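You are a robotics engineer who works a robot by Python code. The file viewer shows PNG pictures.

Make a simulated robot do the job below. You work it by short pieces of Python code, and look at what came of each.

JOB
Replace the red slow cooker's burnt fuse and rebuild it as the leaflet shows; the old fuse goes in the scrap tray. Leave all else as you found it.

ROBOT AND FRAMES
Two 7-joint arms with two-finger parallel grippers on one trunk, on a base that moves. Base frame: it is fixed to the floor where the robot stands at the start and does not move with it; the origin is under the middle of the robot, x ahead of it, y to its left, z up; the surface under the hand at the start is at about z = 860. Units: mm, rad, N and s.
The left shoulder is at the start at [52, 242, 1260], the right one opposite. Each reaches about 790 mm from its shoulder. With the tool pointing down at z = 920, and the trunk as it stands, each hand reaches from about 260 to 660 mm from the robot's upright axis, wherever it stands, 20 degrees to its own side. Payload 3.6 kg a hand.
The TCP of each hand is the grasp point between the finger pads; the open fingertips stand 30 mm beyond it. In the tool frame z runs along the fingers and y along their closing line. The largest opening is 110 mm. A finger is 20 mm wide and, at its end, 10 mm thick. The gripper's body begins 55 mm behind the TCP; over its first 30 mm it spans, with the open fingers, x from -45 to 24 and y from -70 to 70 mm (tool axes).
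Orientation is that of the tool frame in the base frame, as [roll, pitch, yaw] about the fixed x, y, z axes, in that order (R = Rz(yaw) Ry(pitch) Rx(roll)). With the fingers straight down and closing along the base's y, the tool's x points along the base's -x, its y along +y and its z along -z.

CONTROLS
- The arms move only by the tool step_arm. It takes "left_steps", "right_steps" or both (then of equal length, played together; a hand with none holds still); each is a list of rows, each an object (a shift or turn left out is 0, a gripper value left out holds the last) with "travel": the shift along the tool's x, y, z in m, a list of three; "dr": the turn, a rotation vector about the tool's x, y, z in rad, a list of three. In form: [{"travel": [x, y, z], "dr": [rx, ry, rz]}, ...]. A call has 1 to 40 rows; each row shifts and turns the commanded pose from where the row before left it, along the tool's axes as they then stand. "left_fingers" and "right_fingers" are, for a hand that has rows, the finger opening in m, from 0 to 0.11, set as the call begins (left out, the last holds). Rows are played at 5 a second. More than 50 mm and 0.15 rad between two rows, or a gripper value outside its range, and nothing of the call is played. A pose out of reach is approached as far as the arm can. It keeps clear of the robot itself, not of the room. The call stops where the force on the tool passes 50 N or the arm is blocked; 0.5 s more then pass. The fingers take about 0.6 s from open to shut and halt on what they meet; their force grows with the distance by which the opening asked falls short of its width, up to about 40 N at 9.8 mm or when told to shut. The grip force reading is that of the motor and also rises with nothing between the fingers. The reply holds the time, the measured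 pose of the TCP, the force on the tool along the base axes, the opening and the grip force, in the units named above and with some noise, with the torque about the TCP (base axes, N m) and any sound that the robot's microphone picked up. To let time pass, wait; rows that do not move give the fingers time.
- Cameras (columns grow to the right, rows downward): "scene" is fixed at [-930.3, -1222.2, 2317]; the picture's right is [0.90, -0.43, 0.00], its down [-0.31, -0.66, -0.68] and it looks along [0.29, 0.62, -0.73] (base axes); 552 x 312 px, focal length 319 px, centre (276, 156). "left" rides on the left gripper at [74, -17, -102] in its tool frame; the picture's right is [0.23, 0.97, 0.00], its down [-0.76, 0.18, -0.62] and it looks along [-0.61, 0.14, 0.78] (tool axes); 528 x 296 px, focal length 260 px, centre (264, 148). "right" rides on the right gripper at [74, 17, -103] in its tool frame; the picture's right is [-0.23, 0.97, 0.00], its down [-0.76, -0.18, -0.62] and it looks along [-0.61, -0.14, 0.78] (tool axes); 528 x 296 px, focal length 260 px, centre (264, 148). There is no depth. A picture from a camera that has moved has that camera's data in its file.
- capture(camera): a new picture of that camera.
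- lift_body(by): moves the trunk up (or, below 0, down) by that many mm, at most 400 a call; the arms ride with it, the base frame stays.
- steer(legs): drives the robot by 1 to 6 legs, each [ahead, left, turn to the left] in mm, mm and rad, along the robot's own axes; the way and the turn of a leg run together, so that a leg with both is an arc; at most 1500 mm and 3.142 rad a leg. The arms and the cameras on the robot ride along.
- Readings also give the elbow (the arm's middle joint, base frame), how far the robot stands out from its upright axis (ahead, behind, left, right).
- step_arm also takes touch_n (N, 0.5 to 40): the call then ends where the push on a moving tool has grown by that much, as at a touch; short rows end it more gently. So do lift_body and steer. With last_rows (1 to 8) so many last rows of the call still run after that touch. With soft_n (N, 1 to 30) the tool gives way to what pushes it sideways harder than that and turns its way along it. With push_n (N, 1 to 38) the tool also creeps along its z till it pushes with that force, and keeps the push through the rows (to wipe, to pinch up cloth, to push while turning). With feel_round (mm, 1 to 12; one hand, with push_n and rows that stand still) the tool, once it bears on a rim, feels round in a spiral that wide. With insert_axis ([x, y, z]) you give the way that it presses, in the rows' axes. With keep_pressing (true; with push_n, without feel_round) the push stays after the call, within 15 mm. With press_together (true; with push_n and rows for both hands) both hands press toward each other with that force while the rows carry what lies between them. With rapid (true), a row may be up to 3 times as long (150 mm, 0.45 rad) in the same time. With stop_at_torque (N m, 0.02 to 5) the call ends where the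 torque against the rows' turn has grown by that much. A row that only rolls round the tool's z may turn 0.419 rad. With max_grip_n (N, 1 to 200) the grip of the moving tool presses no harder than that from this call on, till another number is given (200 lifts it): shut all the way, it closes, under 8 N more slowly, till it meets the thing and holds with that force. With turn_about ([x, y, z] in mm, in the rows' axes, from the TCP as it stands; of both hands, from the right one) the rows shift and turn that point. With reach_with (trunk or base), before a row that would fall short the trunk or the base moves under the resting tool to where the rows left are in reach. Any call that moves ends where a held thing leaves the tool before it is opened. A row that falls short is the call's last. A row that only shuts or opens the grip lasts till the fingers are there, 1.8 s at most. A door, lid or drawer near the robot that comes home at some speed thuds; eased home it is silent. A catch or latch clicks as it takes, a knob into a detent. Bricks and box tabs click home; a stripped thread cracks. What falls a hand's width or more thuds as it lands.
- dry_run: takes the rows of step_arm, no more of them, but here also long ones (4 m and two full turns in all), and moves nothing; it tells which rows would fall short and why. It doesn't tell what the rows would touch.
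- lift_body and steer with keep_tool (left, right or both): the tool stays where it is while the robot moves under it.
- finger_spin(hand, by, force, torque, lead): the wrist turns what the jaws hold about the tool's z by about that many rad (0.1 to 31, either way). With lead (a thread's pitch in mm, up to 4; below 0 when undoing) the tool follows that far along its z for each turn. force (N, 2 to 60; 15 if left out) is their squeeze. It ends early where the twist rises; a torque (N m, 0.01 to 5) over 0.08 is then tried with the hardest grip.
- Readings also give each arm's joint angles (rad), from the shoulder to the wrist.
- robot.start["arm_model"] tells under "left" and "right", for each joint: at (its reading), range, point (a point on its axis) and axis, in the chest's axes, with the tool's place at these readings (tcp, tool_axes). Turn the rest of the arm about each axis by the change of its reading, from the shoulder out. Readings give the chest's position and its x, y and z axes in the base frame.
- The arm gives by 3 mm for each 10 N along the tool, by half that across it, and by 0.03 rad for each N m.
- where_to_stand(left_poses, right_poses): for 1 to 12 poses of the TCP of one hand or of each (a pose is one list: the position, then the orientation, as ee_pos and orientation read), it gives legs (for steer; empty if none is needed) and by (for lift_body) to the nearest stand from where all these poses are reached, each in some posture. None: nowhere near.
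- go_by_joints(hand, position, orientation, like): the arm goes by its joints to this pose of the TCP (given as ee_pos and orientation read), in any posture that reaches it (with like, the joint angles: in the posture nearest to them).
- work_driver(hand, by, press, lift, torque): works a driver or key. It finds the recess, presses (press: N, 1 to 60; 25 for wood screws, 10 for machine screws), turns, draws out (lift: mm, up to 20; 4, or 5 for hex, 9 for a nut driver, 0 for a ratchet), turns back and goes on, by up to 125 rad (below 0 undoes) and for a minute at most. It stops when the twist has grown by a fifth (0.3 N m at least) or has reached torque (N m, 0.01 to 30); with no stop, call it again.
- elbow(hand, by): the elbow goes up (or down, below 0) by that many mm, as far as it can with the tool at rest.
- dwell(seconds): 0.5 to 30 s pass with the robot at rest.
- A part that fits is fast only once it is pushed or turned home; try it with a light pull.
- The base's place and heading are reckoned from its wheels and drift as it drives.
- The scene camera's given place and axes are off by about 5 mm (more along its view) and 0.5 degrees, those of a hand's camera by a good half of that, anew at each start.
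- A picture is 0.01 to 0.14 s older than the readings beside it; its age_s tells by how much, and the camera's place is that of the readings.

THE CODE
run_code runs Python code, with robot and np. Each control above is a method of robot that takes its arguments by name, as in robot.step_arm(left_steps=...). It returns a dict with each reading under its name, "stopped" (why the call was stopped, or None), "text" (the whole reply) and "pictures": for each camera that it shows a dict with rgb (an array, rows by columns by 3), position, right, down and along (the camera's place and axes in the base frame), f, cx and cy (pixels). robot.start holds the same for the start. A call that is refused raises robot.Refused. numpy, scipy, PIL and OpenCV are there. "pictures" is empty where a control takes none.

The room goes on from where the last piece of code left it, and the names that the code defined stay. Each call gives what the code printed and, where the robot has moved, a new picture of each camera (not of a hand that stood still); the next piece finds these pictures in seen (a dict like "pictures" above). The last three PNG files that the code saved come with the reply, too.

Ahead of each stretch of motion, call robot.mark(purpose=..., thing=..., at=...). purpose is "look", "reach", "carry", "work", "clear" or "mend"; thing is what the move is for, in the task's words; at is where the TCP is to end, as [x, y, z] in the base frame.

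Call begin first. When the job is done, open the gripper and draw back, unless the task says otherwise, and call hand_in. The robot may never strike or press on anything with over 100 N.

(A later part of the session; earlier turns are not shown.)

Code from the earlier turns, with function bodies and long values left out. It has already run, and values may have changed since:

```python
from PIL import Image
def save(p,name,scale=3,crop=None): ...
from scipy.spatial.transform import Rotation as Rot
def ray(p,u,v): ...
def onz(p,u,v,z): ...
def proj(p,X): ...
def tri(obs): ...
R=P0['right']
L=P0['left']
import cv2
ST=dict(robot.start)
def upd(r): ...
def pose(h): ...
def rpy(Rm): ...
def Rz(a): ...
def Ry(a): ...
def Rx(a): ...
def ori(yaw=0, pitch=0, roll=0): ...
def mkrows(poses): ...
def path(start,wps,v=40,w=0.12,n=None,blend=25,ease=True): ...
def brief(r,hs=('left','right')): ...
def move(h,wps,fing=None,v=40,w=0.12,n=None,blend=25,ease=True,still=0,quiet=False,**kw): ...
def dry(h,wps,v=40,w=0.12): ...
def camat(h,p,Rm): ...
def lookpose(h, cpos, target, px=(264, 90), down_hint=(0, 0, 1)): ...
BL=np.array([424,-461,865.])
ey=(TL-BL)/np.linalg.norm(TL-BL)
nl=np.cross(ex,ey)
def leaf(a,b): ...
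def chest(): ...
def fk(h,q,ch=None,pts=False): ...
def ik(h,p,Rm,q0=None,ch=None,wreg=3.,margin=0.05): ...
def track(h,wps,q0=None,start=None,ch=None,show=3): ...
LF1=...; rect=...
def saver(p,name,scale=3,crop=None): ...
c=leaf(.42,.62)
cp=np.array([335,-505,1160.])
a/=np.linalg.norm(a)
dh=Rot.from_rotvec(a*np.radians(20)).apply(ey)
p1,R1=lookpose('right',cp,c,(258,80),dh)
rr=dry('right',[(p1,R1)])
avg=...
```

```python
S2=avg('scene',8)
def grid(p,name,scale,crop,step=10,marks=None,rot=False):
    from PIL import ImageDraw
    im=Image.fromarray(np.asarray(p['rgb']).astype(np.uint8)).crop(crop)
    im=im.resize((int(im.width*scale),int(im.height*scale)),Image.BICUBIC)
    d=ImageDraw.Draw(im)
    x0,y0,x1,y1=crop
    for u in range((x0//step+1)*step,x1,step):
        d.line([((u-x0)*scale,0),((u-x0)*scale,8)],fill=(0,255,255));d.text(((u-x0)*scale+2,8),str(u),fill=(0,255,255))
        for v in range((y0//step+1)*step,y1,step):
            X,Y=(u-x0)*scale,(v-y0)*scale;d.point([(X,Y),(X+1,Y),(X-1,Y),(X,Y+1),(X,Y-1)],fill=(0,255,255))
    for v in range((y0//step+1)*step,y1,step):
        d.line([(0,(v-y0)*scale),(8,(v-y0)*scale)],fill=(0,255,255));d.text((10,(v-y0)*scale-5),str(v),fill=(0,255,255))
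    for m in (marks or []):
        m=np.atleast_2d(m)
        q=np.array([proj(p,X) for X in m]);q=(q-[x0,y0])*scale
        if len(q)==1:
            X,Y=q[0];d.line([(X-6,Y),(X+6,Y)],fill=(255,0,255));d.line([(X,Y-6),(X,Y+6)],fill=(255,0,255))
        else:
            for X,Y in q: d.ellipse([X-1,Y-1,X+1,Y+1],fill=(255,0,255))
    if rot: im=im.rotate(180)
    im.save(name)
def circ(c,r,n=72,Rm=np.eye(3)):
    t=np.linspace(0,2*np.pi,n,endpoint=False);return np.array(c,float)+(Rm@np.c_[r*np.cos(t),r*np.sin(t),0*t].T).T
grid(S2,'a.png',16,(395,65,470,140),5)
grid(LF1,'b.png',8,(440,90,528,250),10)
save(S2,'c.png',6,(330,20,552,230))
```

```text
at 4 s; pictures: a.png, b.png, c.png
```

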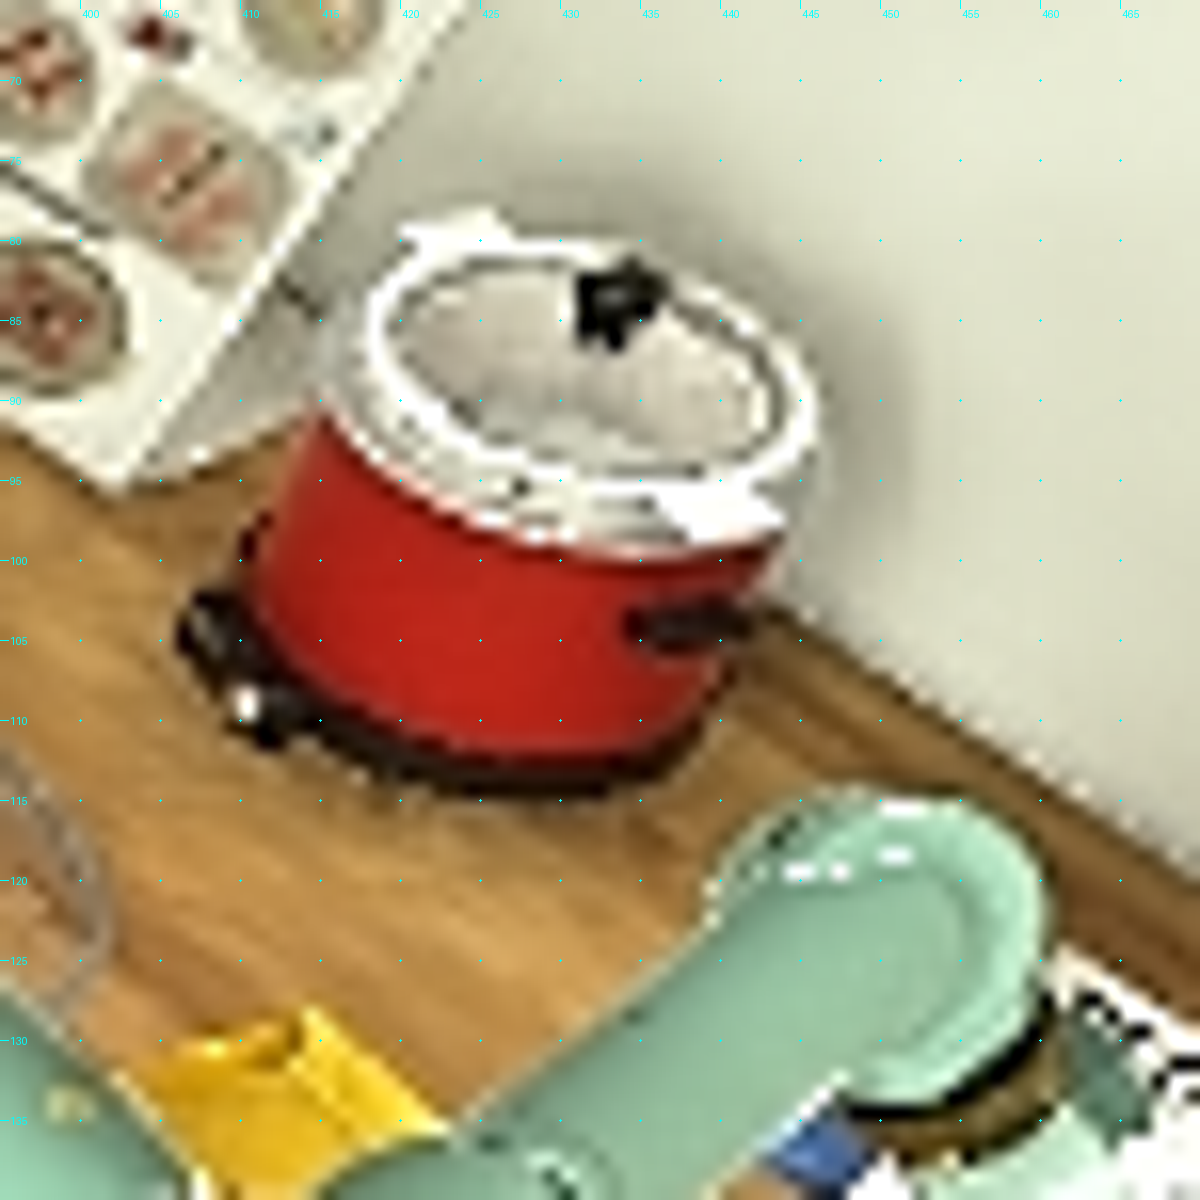

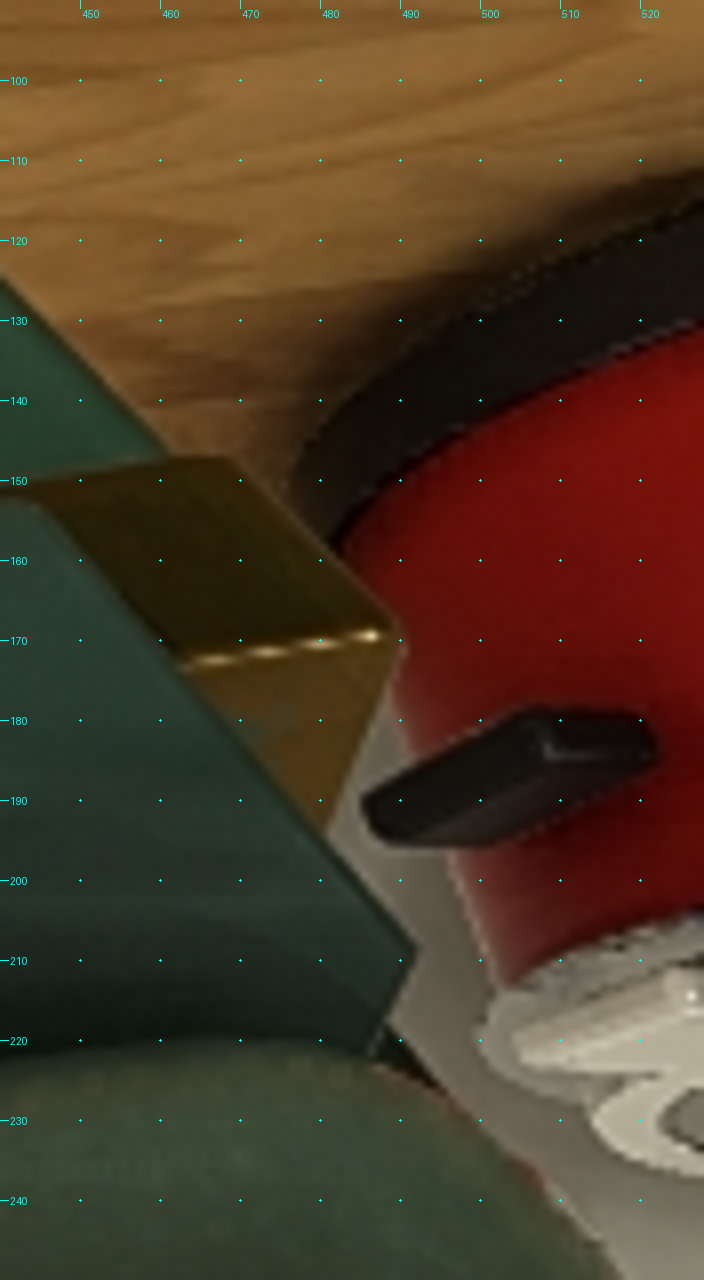

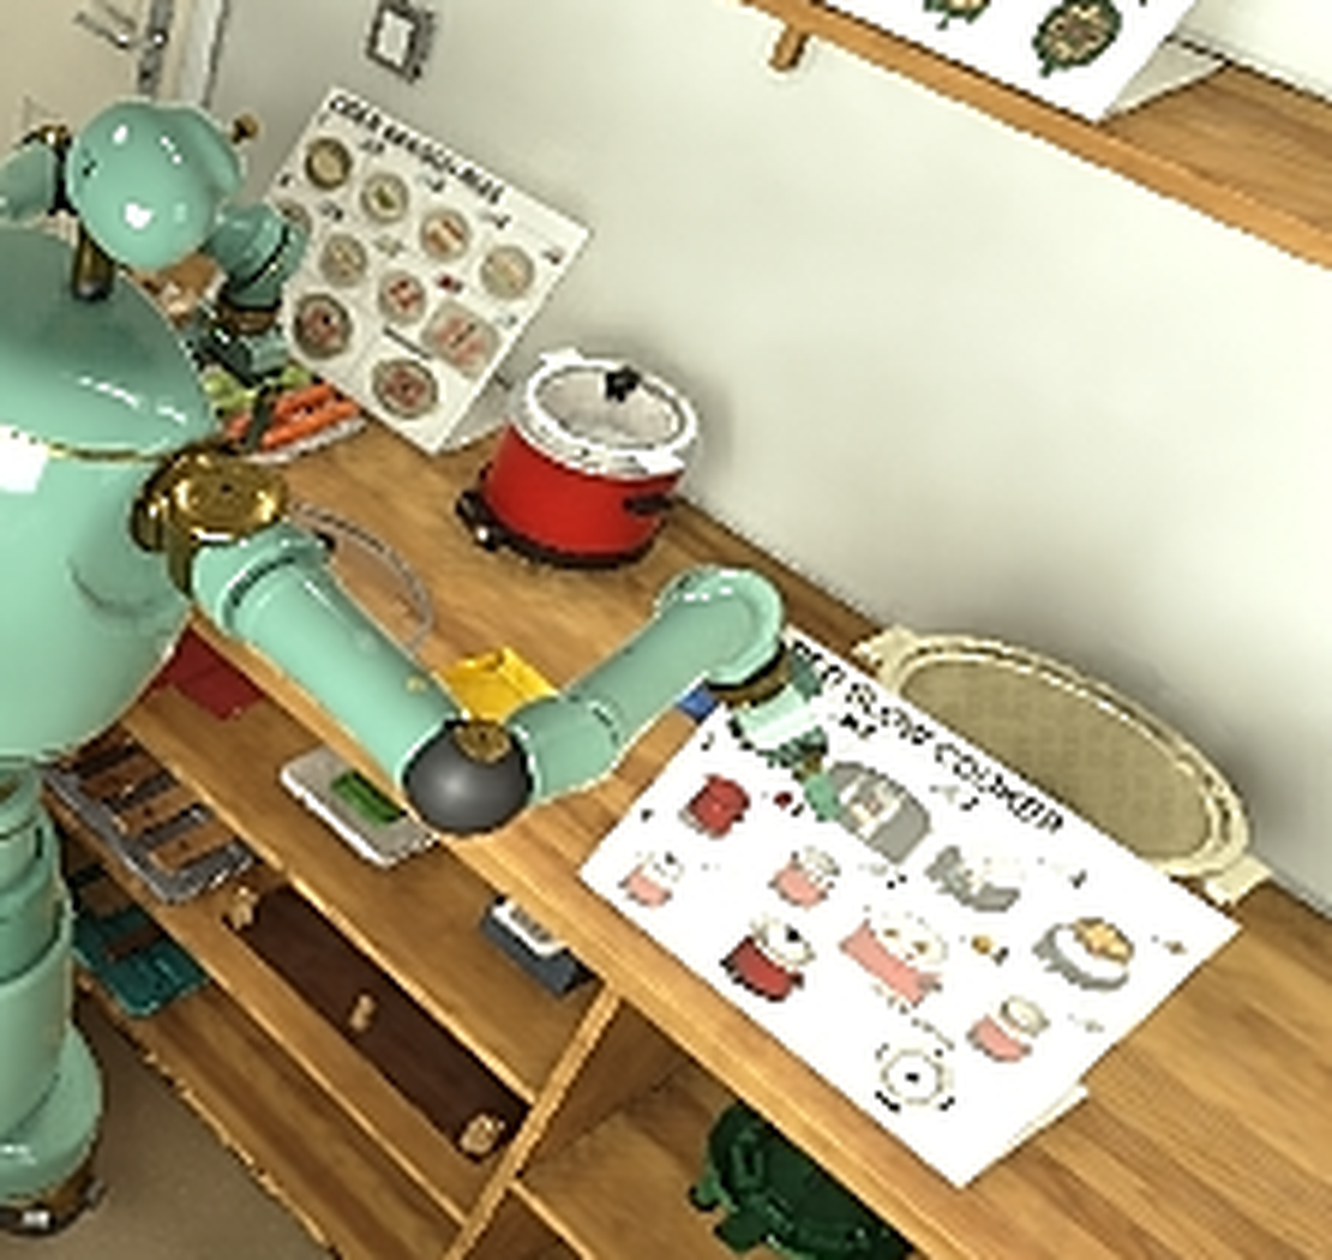

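```python
def fitcirc(pts):
    pts=np.array(pts)[:,:2];A=np.c_[2*pts,np.ones(len(pts))];b=(pts**2).sum(1)
    x=np.linalg.lstsq(A,b,rcond=None)[0];r=np.sqrt(x[2]+x[0]**2+x[1]**2)
    return x[:2],r,np.linalg.norm(pts-x[:2],axis=1)-r
pts=[onz(S2,u,v,864) for u,v in[(420,113),(428,115),(434,114.6),(439,111),(441,106.5),(416,110.5)]]
pts2=[onz(LF1,u,v,864) for u,v in[(527,115),(500,128),(485,138),(477,148)]]
print(np.array(pts),np.array(pts2),fitcirc(pts),fitcirc(pts2))
print('handle',tri([(S2,438,105),(LF1,497,187)]))
print('crock handle',tri([(S2,441,97.8),(LF1,515,217)]))
print('fuse',onz(LF1,365,135,875))
for n,(u,v) in dict(leafletcorner=(402,95.5),leafletback=(414,91),cloth=(391,91),cloth2=(373,98),lidedge=(402,124),lidedge2=(396,110),lid3=(381,105),wall1=(443,102),wall2=(470,121),wall3=(550,171),ovalL=(474,128),ovalR=(539,167)).items(): print(n,onz(S2,u,v,862))
print('blue',[onz(LF1,u,v,z) for u,v,z in[(340,120,875),(345,156,875),(384,154,875)]])
print('yellow',[onz(LF1,u,v,z) for u,v,z in[(393,64,885),(510,49,885)]])
print('oval',onz(LF1,312,150,862),onz(LF1,290,135,862),'leaflet foot',onz(LF1,304,90,862))
print('edge',[onz(R,u,v,860) for u,v in[(0,90),(100,47),(215,0)]])
for z in(900,1000,1100,1200):
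  for yaw in(0,-90,-180):
    print(z,yaw,robot.where_to_stand(right_poses=[[830,-20,z]+rpy(ori(yaw))])['text'].replace('\n',' '))
```

```text
[[ 750.68  -61.62  864.  ]
 [ 786.23 -102.81  864.  ]
 [ 827.78 -117.58  864.  ]
 [ 889.45 -102.45  864.  ]
 [ 940.72  -69.83  864.  ]
 [ 744.47  -27.74  864.  ]] [[ 720.75  -95.69  864.  ]
 [ 755.03 -118.2   864.  ]
 [ 786.48 -128.5   864.  ]
 [ 823.37 -127.77  864.  ]] (array([846.88, -12.52]), np.float64(106.15144481377754), array([ 1.86,  2.61,  0.63, -6.65,  3.8 , -2.61])) (array([804.55,  -8.91]), np.float64(120.47501381352072), array([ 0.16, -0.49,  0.47, -0.14]))
handle (array([ 831.23, -113.88,  944.19]), [array([0.2, 0.2]), array([1.1, 0.1])])
crock handle (array([ 838.94, -103.53,  997.52]), [array([-0.1, -0.1]), array([-0.8,  0. ])])
fuse [ 733.96 -344.91  875.  ]
leafletcorner [775.54 157.77 862.  ]
leafletback [897.36 163.61 862.  ]
cloth [737.52 239.12 862.  ]
cloth2 [558.13 226.11 862.  ]
lidedge [558.   -98.36 862.  ]
lidedge2 [620.61  39.75 862.  ]
lid3 [559.36 132.47 862.  ]
wall1 [996.24 -34.56 862.  ]
wall2 [1005.56 -275.11  862.  ]
wall3 [1073.65 -808.98  862.  ]
ovalL [ 972.23 -339.19  862.  ]
ovalR [1043.81 -759.96  862.  ]
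blue [array([ 680.27, -390.37,  875.  ]), array([ 813.04, -380.34,  875.  ]), array([ 811.62, -301.85,  875.  ])]
yellow [array([ 554.65, -324.66,  885.  ]), array([ 553.74, -199.65,  885.  ])]
oval [ 802.22 -450.45  862.  ] [ 736.49 -489.5   862.  ] leaflet foot [ 608.82 -445.65  862.  ]
edge [array([ 370.53, -457.79,  860.  ]), array([ 354.17, -319.09,  860.  ]), array([ 340.86, -191.26,  860.  ])]
900 0 legs: [[75.0, -75.0, 0.0], [0.0, 0.0, 1.047]] by: -200.0
900 -90 legs: [[75.0, -75.0, 0.0], [0.0, 0.0, 1.047]] by: -200.0
900 -180 legs: [[75.0, -75.0, 0.0], [0.0, 0.0, 1.047]] by: -200.0
1000 0 legs: [[75.0, -75.0, 0.0], [0.0, 0.0, 1.047]] by: -200.0
1000 -90 legs: [[75.0, -75.0, 0.0], [0.0, 0.0, 1.047]] by: -200.0
1000 -180 legs: [[75.0, -75.0, 0.0], [0.0, 0.0, 1.047]] by: -200.0
1100 0 legs: [[75.0, -75.0, 0.0], [0.0, 0.0, 1.571]] by: 0.0
1100 -90 legs: [[75.0, -75.0, 0.0], [0.0, 0.0, 1.571]] by: 0.0
1100 -180 legs: [[75.0, -75.0, 0.0], [0.0, 0.0, 1.571]] by: 0.0
1200 0 legs: [[75.0, 0.0, 0.0], [0.0, 0.0, 1.571]] by: 100.0
1200 -90 legs: [[75.0, 0.0, 0.0], [0.0, 0.0, 1.571]] by: 100.0
1200 -180 legs: [[75.0, 0.0, 0.0], [0.0, 0.0, 1.571]] by: 100.0
at 4 s; pictures: scene
```

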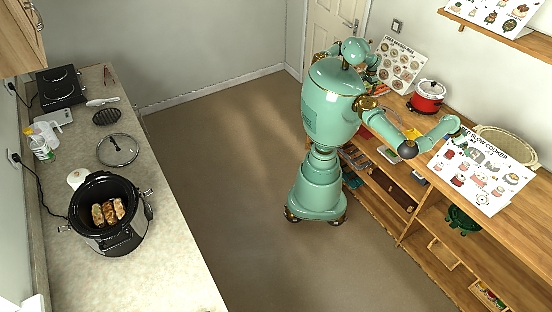

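```python
for x in(650,700,750,800,850):
    print(x,'both',robot.where_to_stand(right_poses=[[x,-120,980]+rpy(ori(-90))],left_poses=[[x,80,980]+rpy(ori(90))])['text'].replace('\n',' '))
    print(x,'both45',robot.where_to_stand(right_poses=[[x,-120,980]+rpy(ori(0,45))],left_poses=[[x,80,980]+rpy(ori(0,45))])['text'].replace('\n',' '))
for x in(700,750,800,850,900,950):
    print(x,'right',robot.where_to_stand(right_poses=[[x,-20,900]+rpy(ori(-90)),[x,-20,1100]+rpy(ori(-90))])['text'].replace('\n',' '))
grid(S2,'a.png',9,(270,110,400,240),10,marks=[circ([0,0,0],272),circ([0,0,0],200),[0,0,0]])
lidpts=[onz(R,u,v,866) for u,v in[(355,0),(320,32),(300,65),(292,95),(296,125),(312,147),(345,158),(385,159),(460,143),(500,123),(527,106)]]+[onz(L,u,v,866) for u,v in[(232,0),(262,35),(275,75),(268,110),(245,137),(215,149),(170,153),(70,130),(30,104),(0,72)]]
print(np.array(lidpts)[:,:2])
print('cloth',[onz(L,u,v,862) for u,v in[(311,0),(290,100),(271,197)]])
print(ST['stands out'],ST['robot x, y, heading'])
```

```text
650 both legs: [[75.0, 0.0, 0.0]] by: -200.0
650 both45 legs: [] by: -100.0
700 both legs: [[75.0, 0.0, 0.0]] by: -200.0
700 both45 legs: [] by: -200.0
750 both legs: None by: None
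750 both45 legs: [[75.0, 0.0, 0.0]] by: -200.0
800 both legs: None by: None
800 both45 legs: [[75.0, 0.0, 0.0]] by: -200.0
850 both legs: None by: None
850 both45 legs: [[75.0, 0.0, 0.0]] by: -200.0
700 right legs: [[75.0, 0.0, 0.0], [0.0, 0.0, 0.524]] by: -100.0
750 right legs: [[75.0, -75.0, 0.0], [0.0, 0.0, 1.047]] by: 0.0
800 right legs: [[75.0, -75.0, 0.0], [0.0, 0.0, 1.047]] by: -100.0
850 right legs: [[75.0, -75.0, 0.0], [0.0, 0.0, 1.047]] by: -200.0
900 right legs: None by: None
950 right legs: None by: None
[[ 368.46  -68.42]
 [ 388.44 -101.42]
 [ 416.08 -124.65]
 [ 447.95 -138.21]
 [ 488.56 -139.94]
 [ 526.87 -124.98]
 [ 555.55  -84.19]
 [ 569.45  -32.05]
 [ 562.98   59.57]
 [ 541.14   99.43]
 [ 522.63  122.1 ]
 [ 361.92  110.49]
 [ 386.23  145.29]
 [ 424.69  169.12]
 [ 470.42  172.12]
 [ 517.54  151.99]
 [ 547.25  115.29]
 [ 568.87   54.64]
 [ 558.74  -73.3 ]
 [ 528.44 -112.18]
 [ 491.58 -132.12]]
cloth [array([345.31, 184.35, 862.  ]), array([452.97, 195.55, 862.  ]), array([630.88, 216.32, 862.  ])]
[484.0, 272.0, 488.0, 638.0] [-1.2, -0.6, 0.0]
at 4 s; pictures: scene, a.png
```

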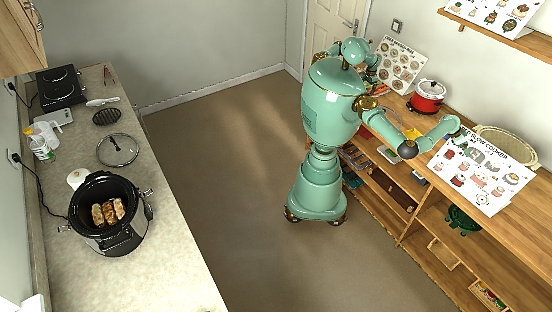

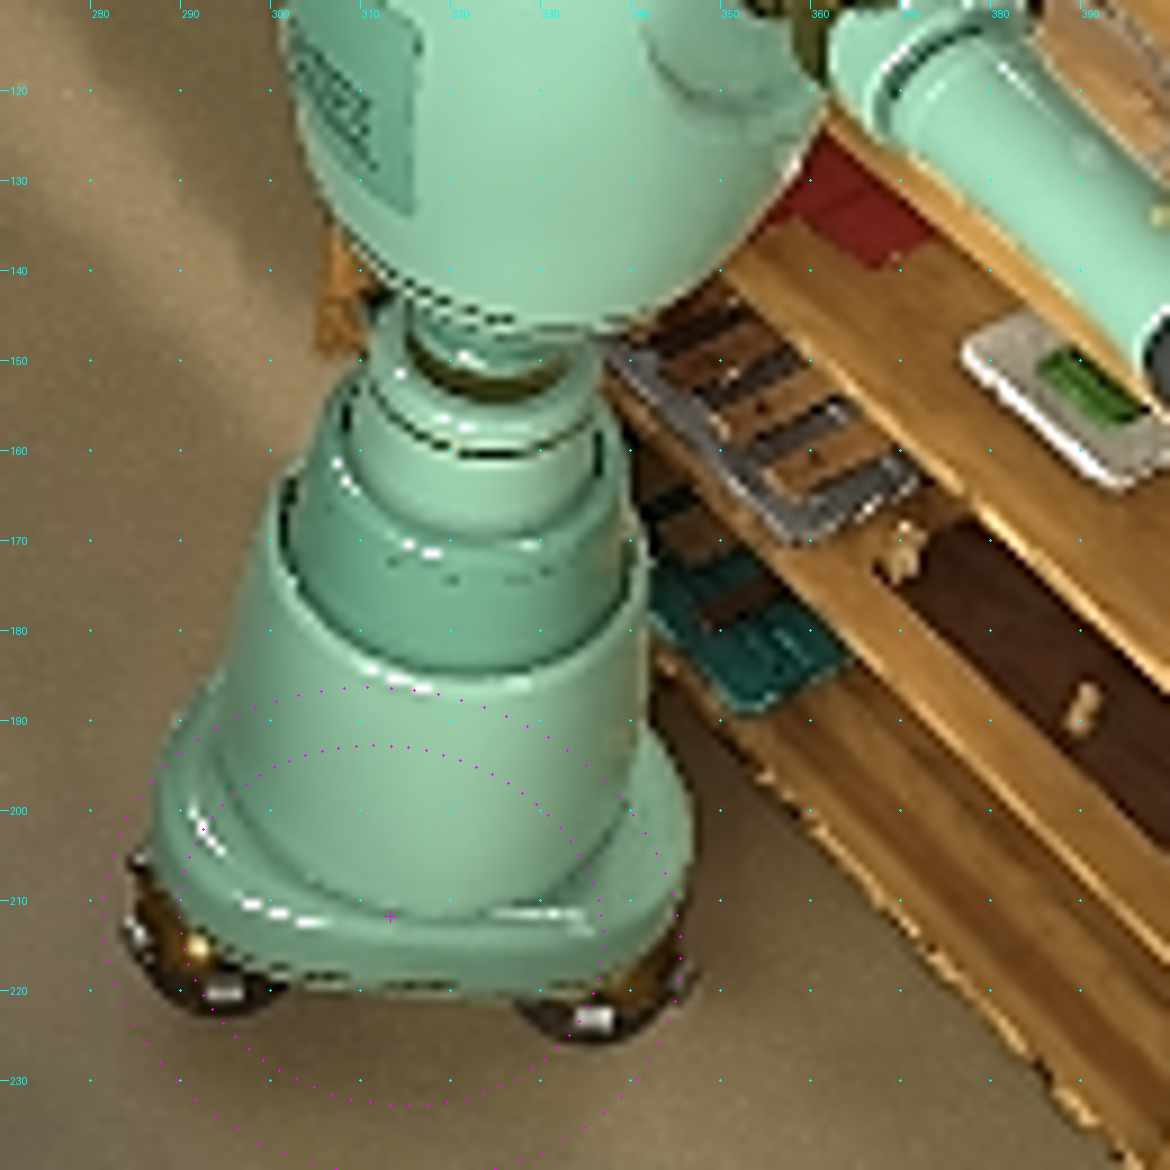

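```python
grid(S2,'a.png',6,(330,120,500,312),10,marks=[np.array([[320-0.11*y,y,860] for y in range(-1200,300,30)]),np.array([[320-0.11*y,y,0] for y in range(-1200,300,30)])])
for z in(0,60,100):
    print(z,[onz(S2,u,v,z)[:2] for u,v in[(343,184),(360,200),(380,219),(399,238)]])
print('top edge',[onz(S2,u,v,860)[:2] for u,v in[(362,123),(400,154),(450,200),(500,246)]])
def chest_at(x,y,th,dz=0):
    cp,cR=np.array([33,0,1260.9+dz]),Ry(np.degrees(0.089))
    return np.array([x,y,0])+Rz(th)@cp,Rz(th)@cR
for st in[(45,-30,60),(45,0,75),(45,-30,85),(45,30,60)]:
    ch=chest_at(*st);print(st,'shoulder',fk('right',ST['right_joint angles'],ch,True)[2][1])
    for nm,p,Rm in[('lid',[820,-20,1040],ori(-90)),('fuse',[820,-20,905],ori(-180)),('far nut',[860,-20,945],ori(-180)),('crock up',[740,-20,1130],ori(-90)),('blue',[734,-345,880],ori(-90,0)),('scrap',[495,-260,900],ori(-180)),('S2',[570,115,950],ori(-90))]:
        q,e,a=ik('right',np.array(p,float),Rm,[1.7,1.3,-1.7,1.2,-2,1.6,-1],ch)
        print('  ',nm,q,round(e,1),round(a,3),fk('right',q,ch,True)[2][3])
```

```text
0 [array([395.03, 144.69]), array([431.39, -68.84]), array([ 469.43, -299.88]), array([ 496.83, -506.86])]
60 [array([360.71, 109.3 ]), array([396.13, -98.7 ]), array([ 433.18, -323.77]), array([ 459.87, -525.38])]
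100 [array([337.83,  85.7 ]), array([ 372.62, -118.62]), array([ 409.02, -339.69]), array([ 435.23, -537.73])]
top edge [array([317.37,  29.31]), array([ 358.72, -315.13]), array([ 375.94, -709.47]), array([  389.5 , -1020.05])]
(45, -30, 60) shoulder [ 280.49 -105.52 1259.37]
   lid [ 1.72  1.39 -1.76  1.06 -2.04  1.76 -1.41] 0.0 0.0 [ 583.67 -184.75 1259.07]
   fuse [ 1.28  1.25 -1.69  0.85 -1.72  1.34  0.23] 0.0 0.0 [ 586.97 -147.75 1209.59]
   far nut [ 1.34  1.08 -1.6   0.43 -1.8   1.55 -0.09] 0.1 0.0 [ 588.75  -94.07 1204.25]
   crock up [ 1.82  1.59 -1.54  1.54 -2.36  2.21 -1.35] 0.1 0.0 [ 562.58 -241.89 1264.2 ]
   blue [ 1.96  2.02 -2.34  1.07 -1.78  1.26 -1.81] 0.1 0.0 [ 478.01 -342.72 1205.39]
   scrap [ 1.52  2.52 -2.25  2.24 -2.3   1.07  0.59] 0.1 0.001 [ 334.81 -413.71 1275.52]
   S2 [ 1.49  1.3  -1.77  1.96 -2.19  1.49 -0.26] 0.1 0.0 [ 588.47 -157.84 1234.85]
(45, 0, 75) shoulder [ 292.01  -12.   1259.37]
   lid [ 1.56  1.89 -1.63  1.2  -2.02  1.73 -1.5 ] 0.0 0.0 [ 568.55 -159.28 1264.61]
   fuse [ 1.59  1.7  -2.22  1.01 -1.45  1.16  0.17] 0.1 0.0 [ 588.71 -111.49 1243.05]
   far nut [ 1.44  1.6  -2.05  0.73 -1.39  1.34 -0.06] 0.1 0.0 [ 597.7   -78.8  1242.52]
   crock up [ 1.4   2.13 -1.3   1.64 -2.08  1.98 -1.38] 0.0 0.0 [ 526.72 -215.02 1302.86]
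   blue [ 2.03  2.32 -2.14  0.69 -1.91  1.41 -2.24] 0.1 0.0 [ 482.74 -245.71 1174.55]
   scrap [ 0.54  2.01 -2.52  2.05 -1.34 -0.48  0.93] 0.5 0.001 [ 552.55 -157.5  1355.  ]
   S2 [ 1.61  1.86 -1.97  2.19 -2.24  1.42 -0.29] 0.1 0.0 [ 572.21 -152.07 1251.55]
(45, -30, 85) shoulder [ 290.34    1.08 1259.37]
   lid [ 1.54  2.08 -1.66  1.18 -1.95  1.69 -1.51] 0.0 0.0 [ 564.69 -149.8  1272.27]
   fuse [ 2.05  2.03 -2.26  1.   -1.94  1.42  0.1 ] 0.1 0.0 [ 570.6  -124.87 1197.87]
   far nut [ 2.04  1.86 -2.28  0.7  -1.81  1.5  -0.11] 0.1 0.0 [ 589.22  -82.64 1216.29]
   crock up [ 1.39  2.33 -1.37  1.63 -2.    1.9  -1.38] 0.0 0.0 [ 518.28 -206.1  1316.96]
   blue [ 2.02  2.45 -2.04  0.55 -1.94  1.44 -2.35] 0.2 0.0 [ 490.84 -221.91 1168.44]
   scrap [ 0.11  1.63 -2.52  2.01 -1.02 -1.13  1.3 ] 0.3 0.001 [ 599.56  -49.67 1259.91]
   S2 [ 1.64  2.08 -2.    2.2  -2.25  1.43 -0.33] 0.1 0.0 [ 563.06 -152.93 1249.25]
(45, 30, 60) shoulder [ 280.49  -45.52 1259.37]
   lid [ 1.7   1.53 -1.73  1.11 -2.07  1.77 -1.5 ] 0.0 0.0 [ 570.43 -164.35 1256.8 ]
   fuse [ 1.29  1.37 -1.77  0.91 -1.62  1.28  0.16] 0.0 0.0 [ 581.4  -124.25 1221.32]
   far nut [ 1.32  1.23 -1.65  0.55 -1.72  1.51 -0.11] 0.0 0.0 [ 588.28  -82.05 1213.29]
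   crock up [ 1.63  1.74 -1.35  1.58 -2.33  2.19 -1.45] 0.1 0.0 [ 539.43 -221.86 1266.5 ]
   blue [ 1.1   1.67 -2.52  0.81 -0.35  0.95 -2.36] 1.1 0.002 [ 538.2  -223.37 1247.32]
   scrap [ 1.34  2.52 -2.26  2.11 -2.04  0.81  0.46] 0.1 0.001 [ 337.76 -348.31 1316.21]
   S2 [ 1.52  1.49 -1.84  2.09 -2.21  1.45 -0.3 ] 0.1 0.0 [ 573.69 -155.03 1244.16]
at 4 s; pictures: a.png
```

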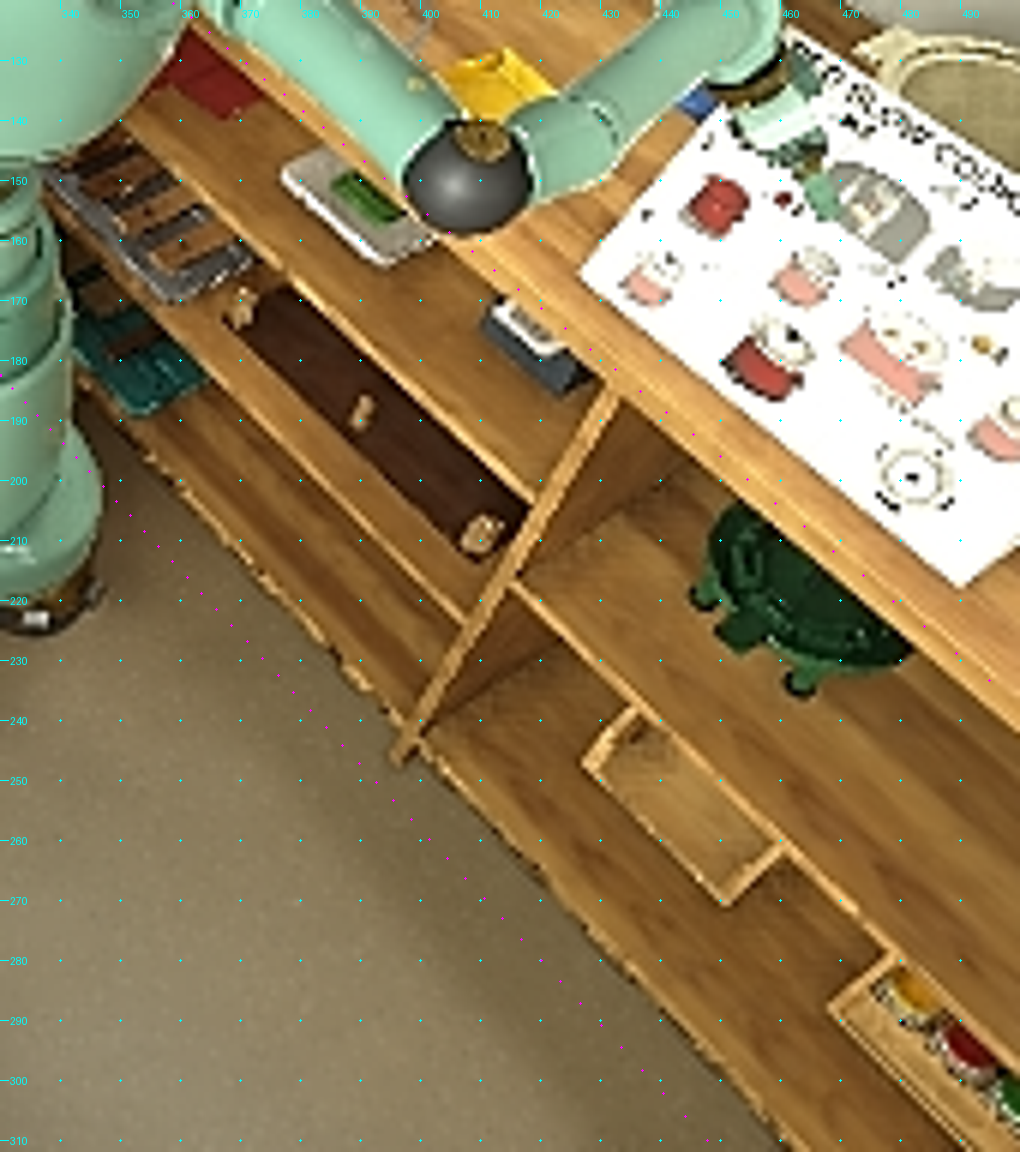

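```python
TH=63;BX,BY=68,-60
pw=np.array([600,-110,1190.]);Rw=ori(-14,3)
pb=Rz(-TH)@(pw-[BX,BY,0]);Rb=Rz(-TH)@Rw
print(pb)
track('right',[(pb,Rb)])
rr=dry('right',[(pb,Rb)])
th=np.radians(TH);V=np.array([[np.sin(th),-(1-np.cos(th))],[1-np.cos(th),np.sin(th)]])/th
leg=np.linalg.solve(V,[BX,BY]);print(leg)
if 'every row' in rr['text']:
    robot.mark(purpose='reach',thing='red slow cooker',at=[float(a) for a in pw])
    r=move('right',[(pb,Rb)])
    if np.linalg.norm(pose('right')[0]-pb)<10:
        r=upd(robot.steer(legs=[[float(leg[0]),float(leg[1]),float(th)]]));print(r['text'])
```

```text
[ 196.97 -496.71 1190.  ]
0 [ 437.2 -567.9 1122.8] [ 1.94  1.68 -1.77  1.92 -2.42  1.37 -2.88] 0.0 0.0 elbow [  47.47 -554.75 1251.23]
3 [ 386.38 -552.84 1137.02] [ 1.95  1.75 -1.68  2.05 -2.47  1.69 -2.8 ] 0.0 0.0 elbow [  26.11 -553.62 1247.51]
6 [ 317.09 -532.31 1156.4 ] [ 1.94  1.84 -1.53  2.16 -2.5   2.09 -2.73] 0.0 0.0 elbow [   0.05 -550.26 1244.81]
9 [ 247.79 -511.77 1175.78] [ 1.89  1.93 -1.34  2.23 -2.49  2.46 -2.69] 0.0 0.0 elbow [ -30.58 -543.62 1246.47]
12 [ 196.97 -496.71 1190.  ] [ 1.81  2.02 -1.2   2.26 -2.47  2.67 -2.66] 0.0 0.0 elbow [ -60.97 -533.83 1252.18]
12 rows: every row is in reach
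[ 28.02 -91.21]
t 7.3 stopped: None
  right [196.5, -497.0, 1189.5] [3.138, 0.052, 1.799] F [-0.3, 0.0, 0.2] M [0.06, -0.02, 0.0] w 110.0 g 0.1
   right joints allow a turn about the tool's z of: [5.76, -0.698]
clock: 10.6
left_ee_pos: [97.1, 348.6, 1046.7]
left_orientation: [-3.141, -0.002, -1.999]
left_contact_force: [-0.3, 0.2, 0.9]
left_moment: [-0.01, -0.01, -0.02]
left_grip_width: 109.9
left_grip_force: 0.1
left_joint angles: [1.431, 0.705, -1.381, 2.114, 2.154, -2.091, 2.098]
left_elbow: [-186.0, 389.5, 1203.9]
right_ee_pos: [602.8, -88.8, 1190.1]
right_orientation: [3.139, 0.05, 2.942]
right_contact_force: [-0.4, 0.7, -0.1]
right_moment: [0.0, 0.01, -0.02]
right_grip_width: 110.0
right_grip_force: 0.0
right_joint angles: [1.58, 2.08, -1.056, 2.267, -2.206, 2.398, -2.475]
right_elbow: [518.9, -348.9, 1284.4]
trunk travel left (down, up): [-373.0, 390.0]
robot x, y, heading: [73.0, -63.0, 1.144]
stands out: [443.0, 304.0, 488.0, 592.0]
chest position: [84.3, -33.7, 1259.4]
chest axes: [[0.4134, 0.9061, -0.0899], [-0.9098, 0.4151, 0.0], [0.0373, 0.0818, 0.9959]]
at 11 s; pictures: scene, right, left
```

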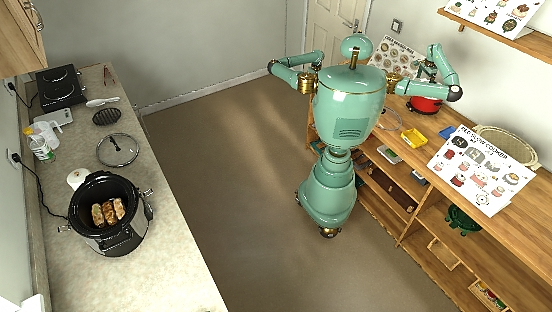

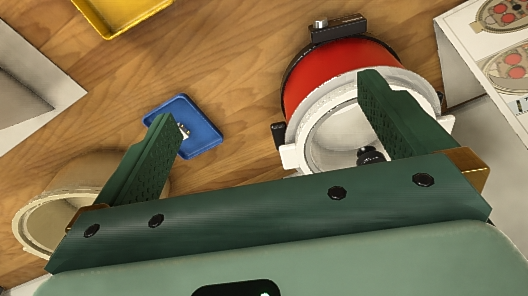

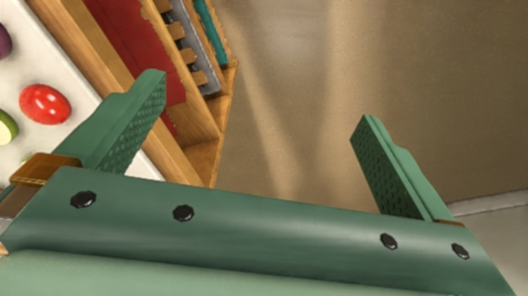

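```python
from PIL import ImageDraw
A1=avg('right',6);S3=avg('scene',6)
def ortho(p,z,xr,yr,sc):
    xs=np.arange(xr[1],xr[0],-1/sc);ys=np.arange(yr[1],yr[0],-1/sc)
    Y,X=np.meshgrid(ys,xs);r=np.stack([X,Y,np.full_like(X,z)],-1)-np.array(p['position'])
    zz=r@np.array(p['along']);u=p['cx']+p['f']*(r@np.array(p['right']))/zz-.5;v=p['cy']+p['f']*(r@np.array(p['down']))/zz-.5
    u[zz<=0]=-100
    return cv2.remap(np.asarray(p['rgb']).astype(np.uint8),u.astype(np.float32),v.astype(np.float32),cv2.INTER_CUBIC)
def omap(p,z,xr,yr,sc,name,step=50,marks=(),gam=1):
    a=ortho(p,z,xr,yr,sc)
    if gam!=1: a=(255*(a/255.)**gam).astype(np.uint8)
    im=Image.fromarray(a);d=ImageDraw.Draw(im)
    f=lambda x,y:((yr[1]-y)*sc,(xr[1]-x)*sc)
    for x in range((int(xr[0])//step+1)*step,int(xr[1]),step):
        d.text((2,f(x,0)[1]-5),str(x),fill=(0,255,255))
        for y in range((int(yr[0])//step+1)*step,int(yr[1]),step):
            X,Y=f(x,y);d.line([(X-2,Y),(X+2,Y)],fill=(0,255,255));d.line([(X,Y-2),(X,Y+2)],fill=(0,255,255))
    for y in range((int(yr[0])//step+1)*step,int(yr[1]),step): d.text((f(0,y)[0]-10,2),str(y),fill=(0,255,255))
    for m in marks:
        m=np.atleast_2d(m)
        for q in m:
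            X,Y=f(q[0],q[1])
            if len(m)==1: d.line([(X-6,Y),(X+6,Y)],fill=(255,0,255));d.line([(X,Y-6),(X,Y+6)],fill=(255,0,255))
            else: d.ellipse([X-1,Y-1,X+1,Y+1],fill=(255,0,255))
    if name: im.save(name)
    return im
omap(A1,860,(450,1050),(-520,300),1.8,'a.png')
grid(A1,'b.png',7,(260,0,470,190),10)
omap(S3,860,(300,1100),(-520,300),1.5,'c.png')
print(tri([(A1,370,155),(S2,433.7,83.3)]))
```

```text
(array([ 789.03,  -31.25, 1071.41]), [array([ 1.1, 13.5]), array([-2.3,  1.5])])
at 11 s; pictures: a.png, b.png, c.png
```

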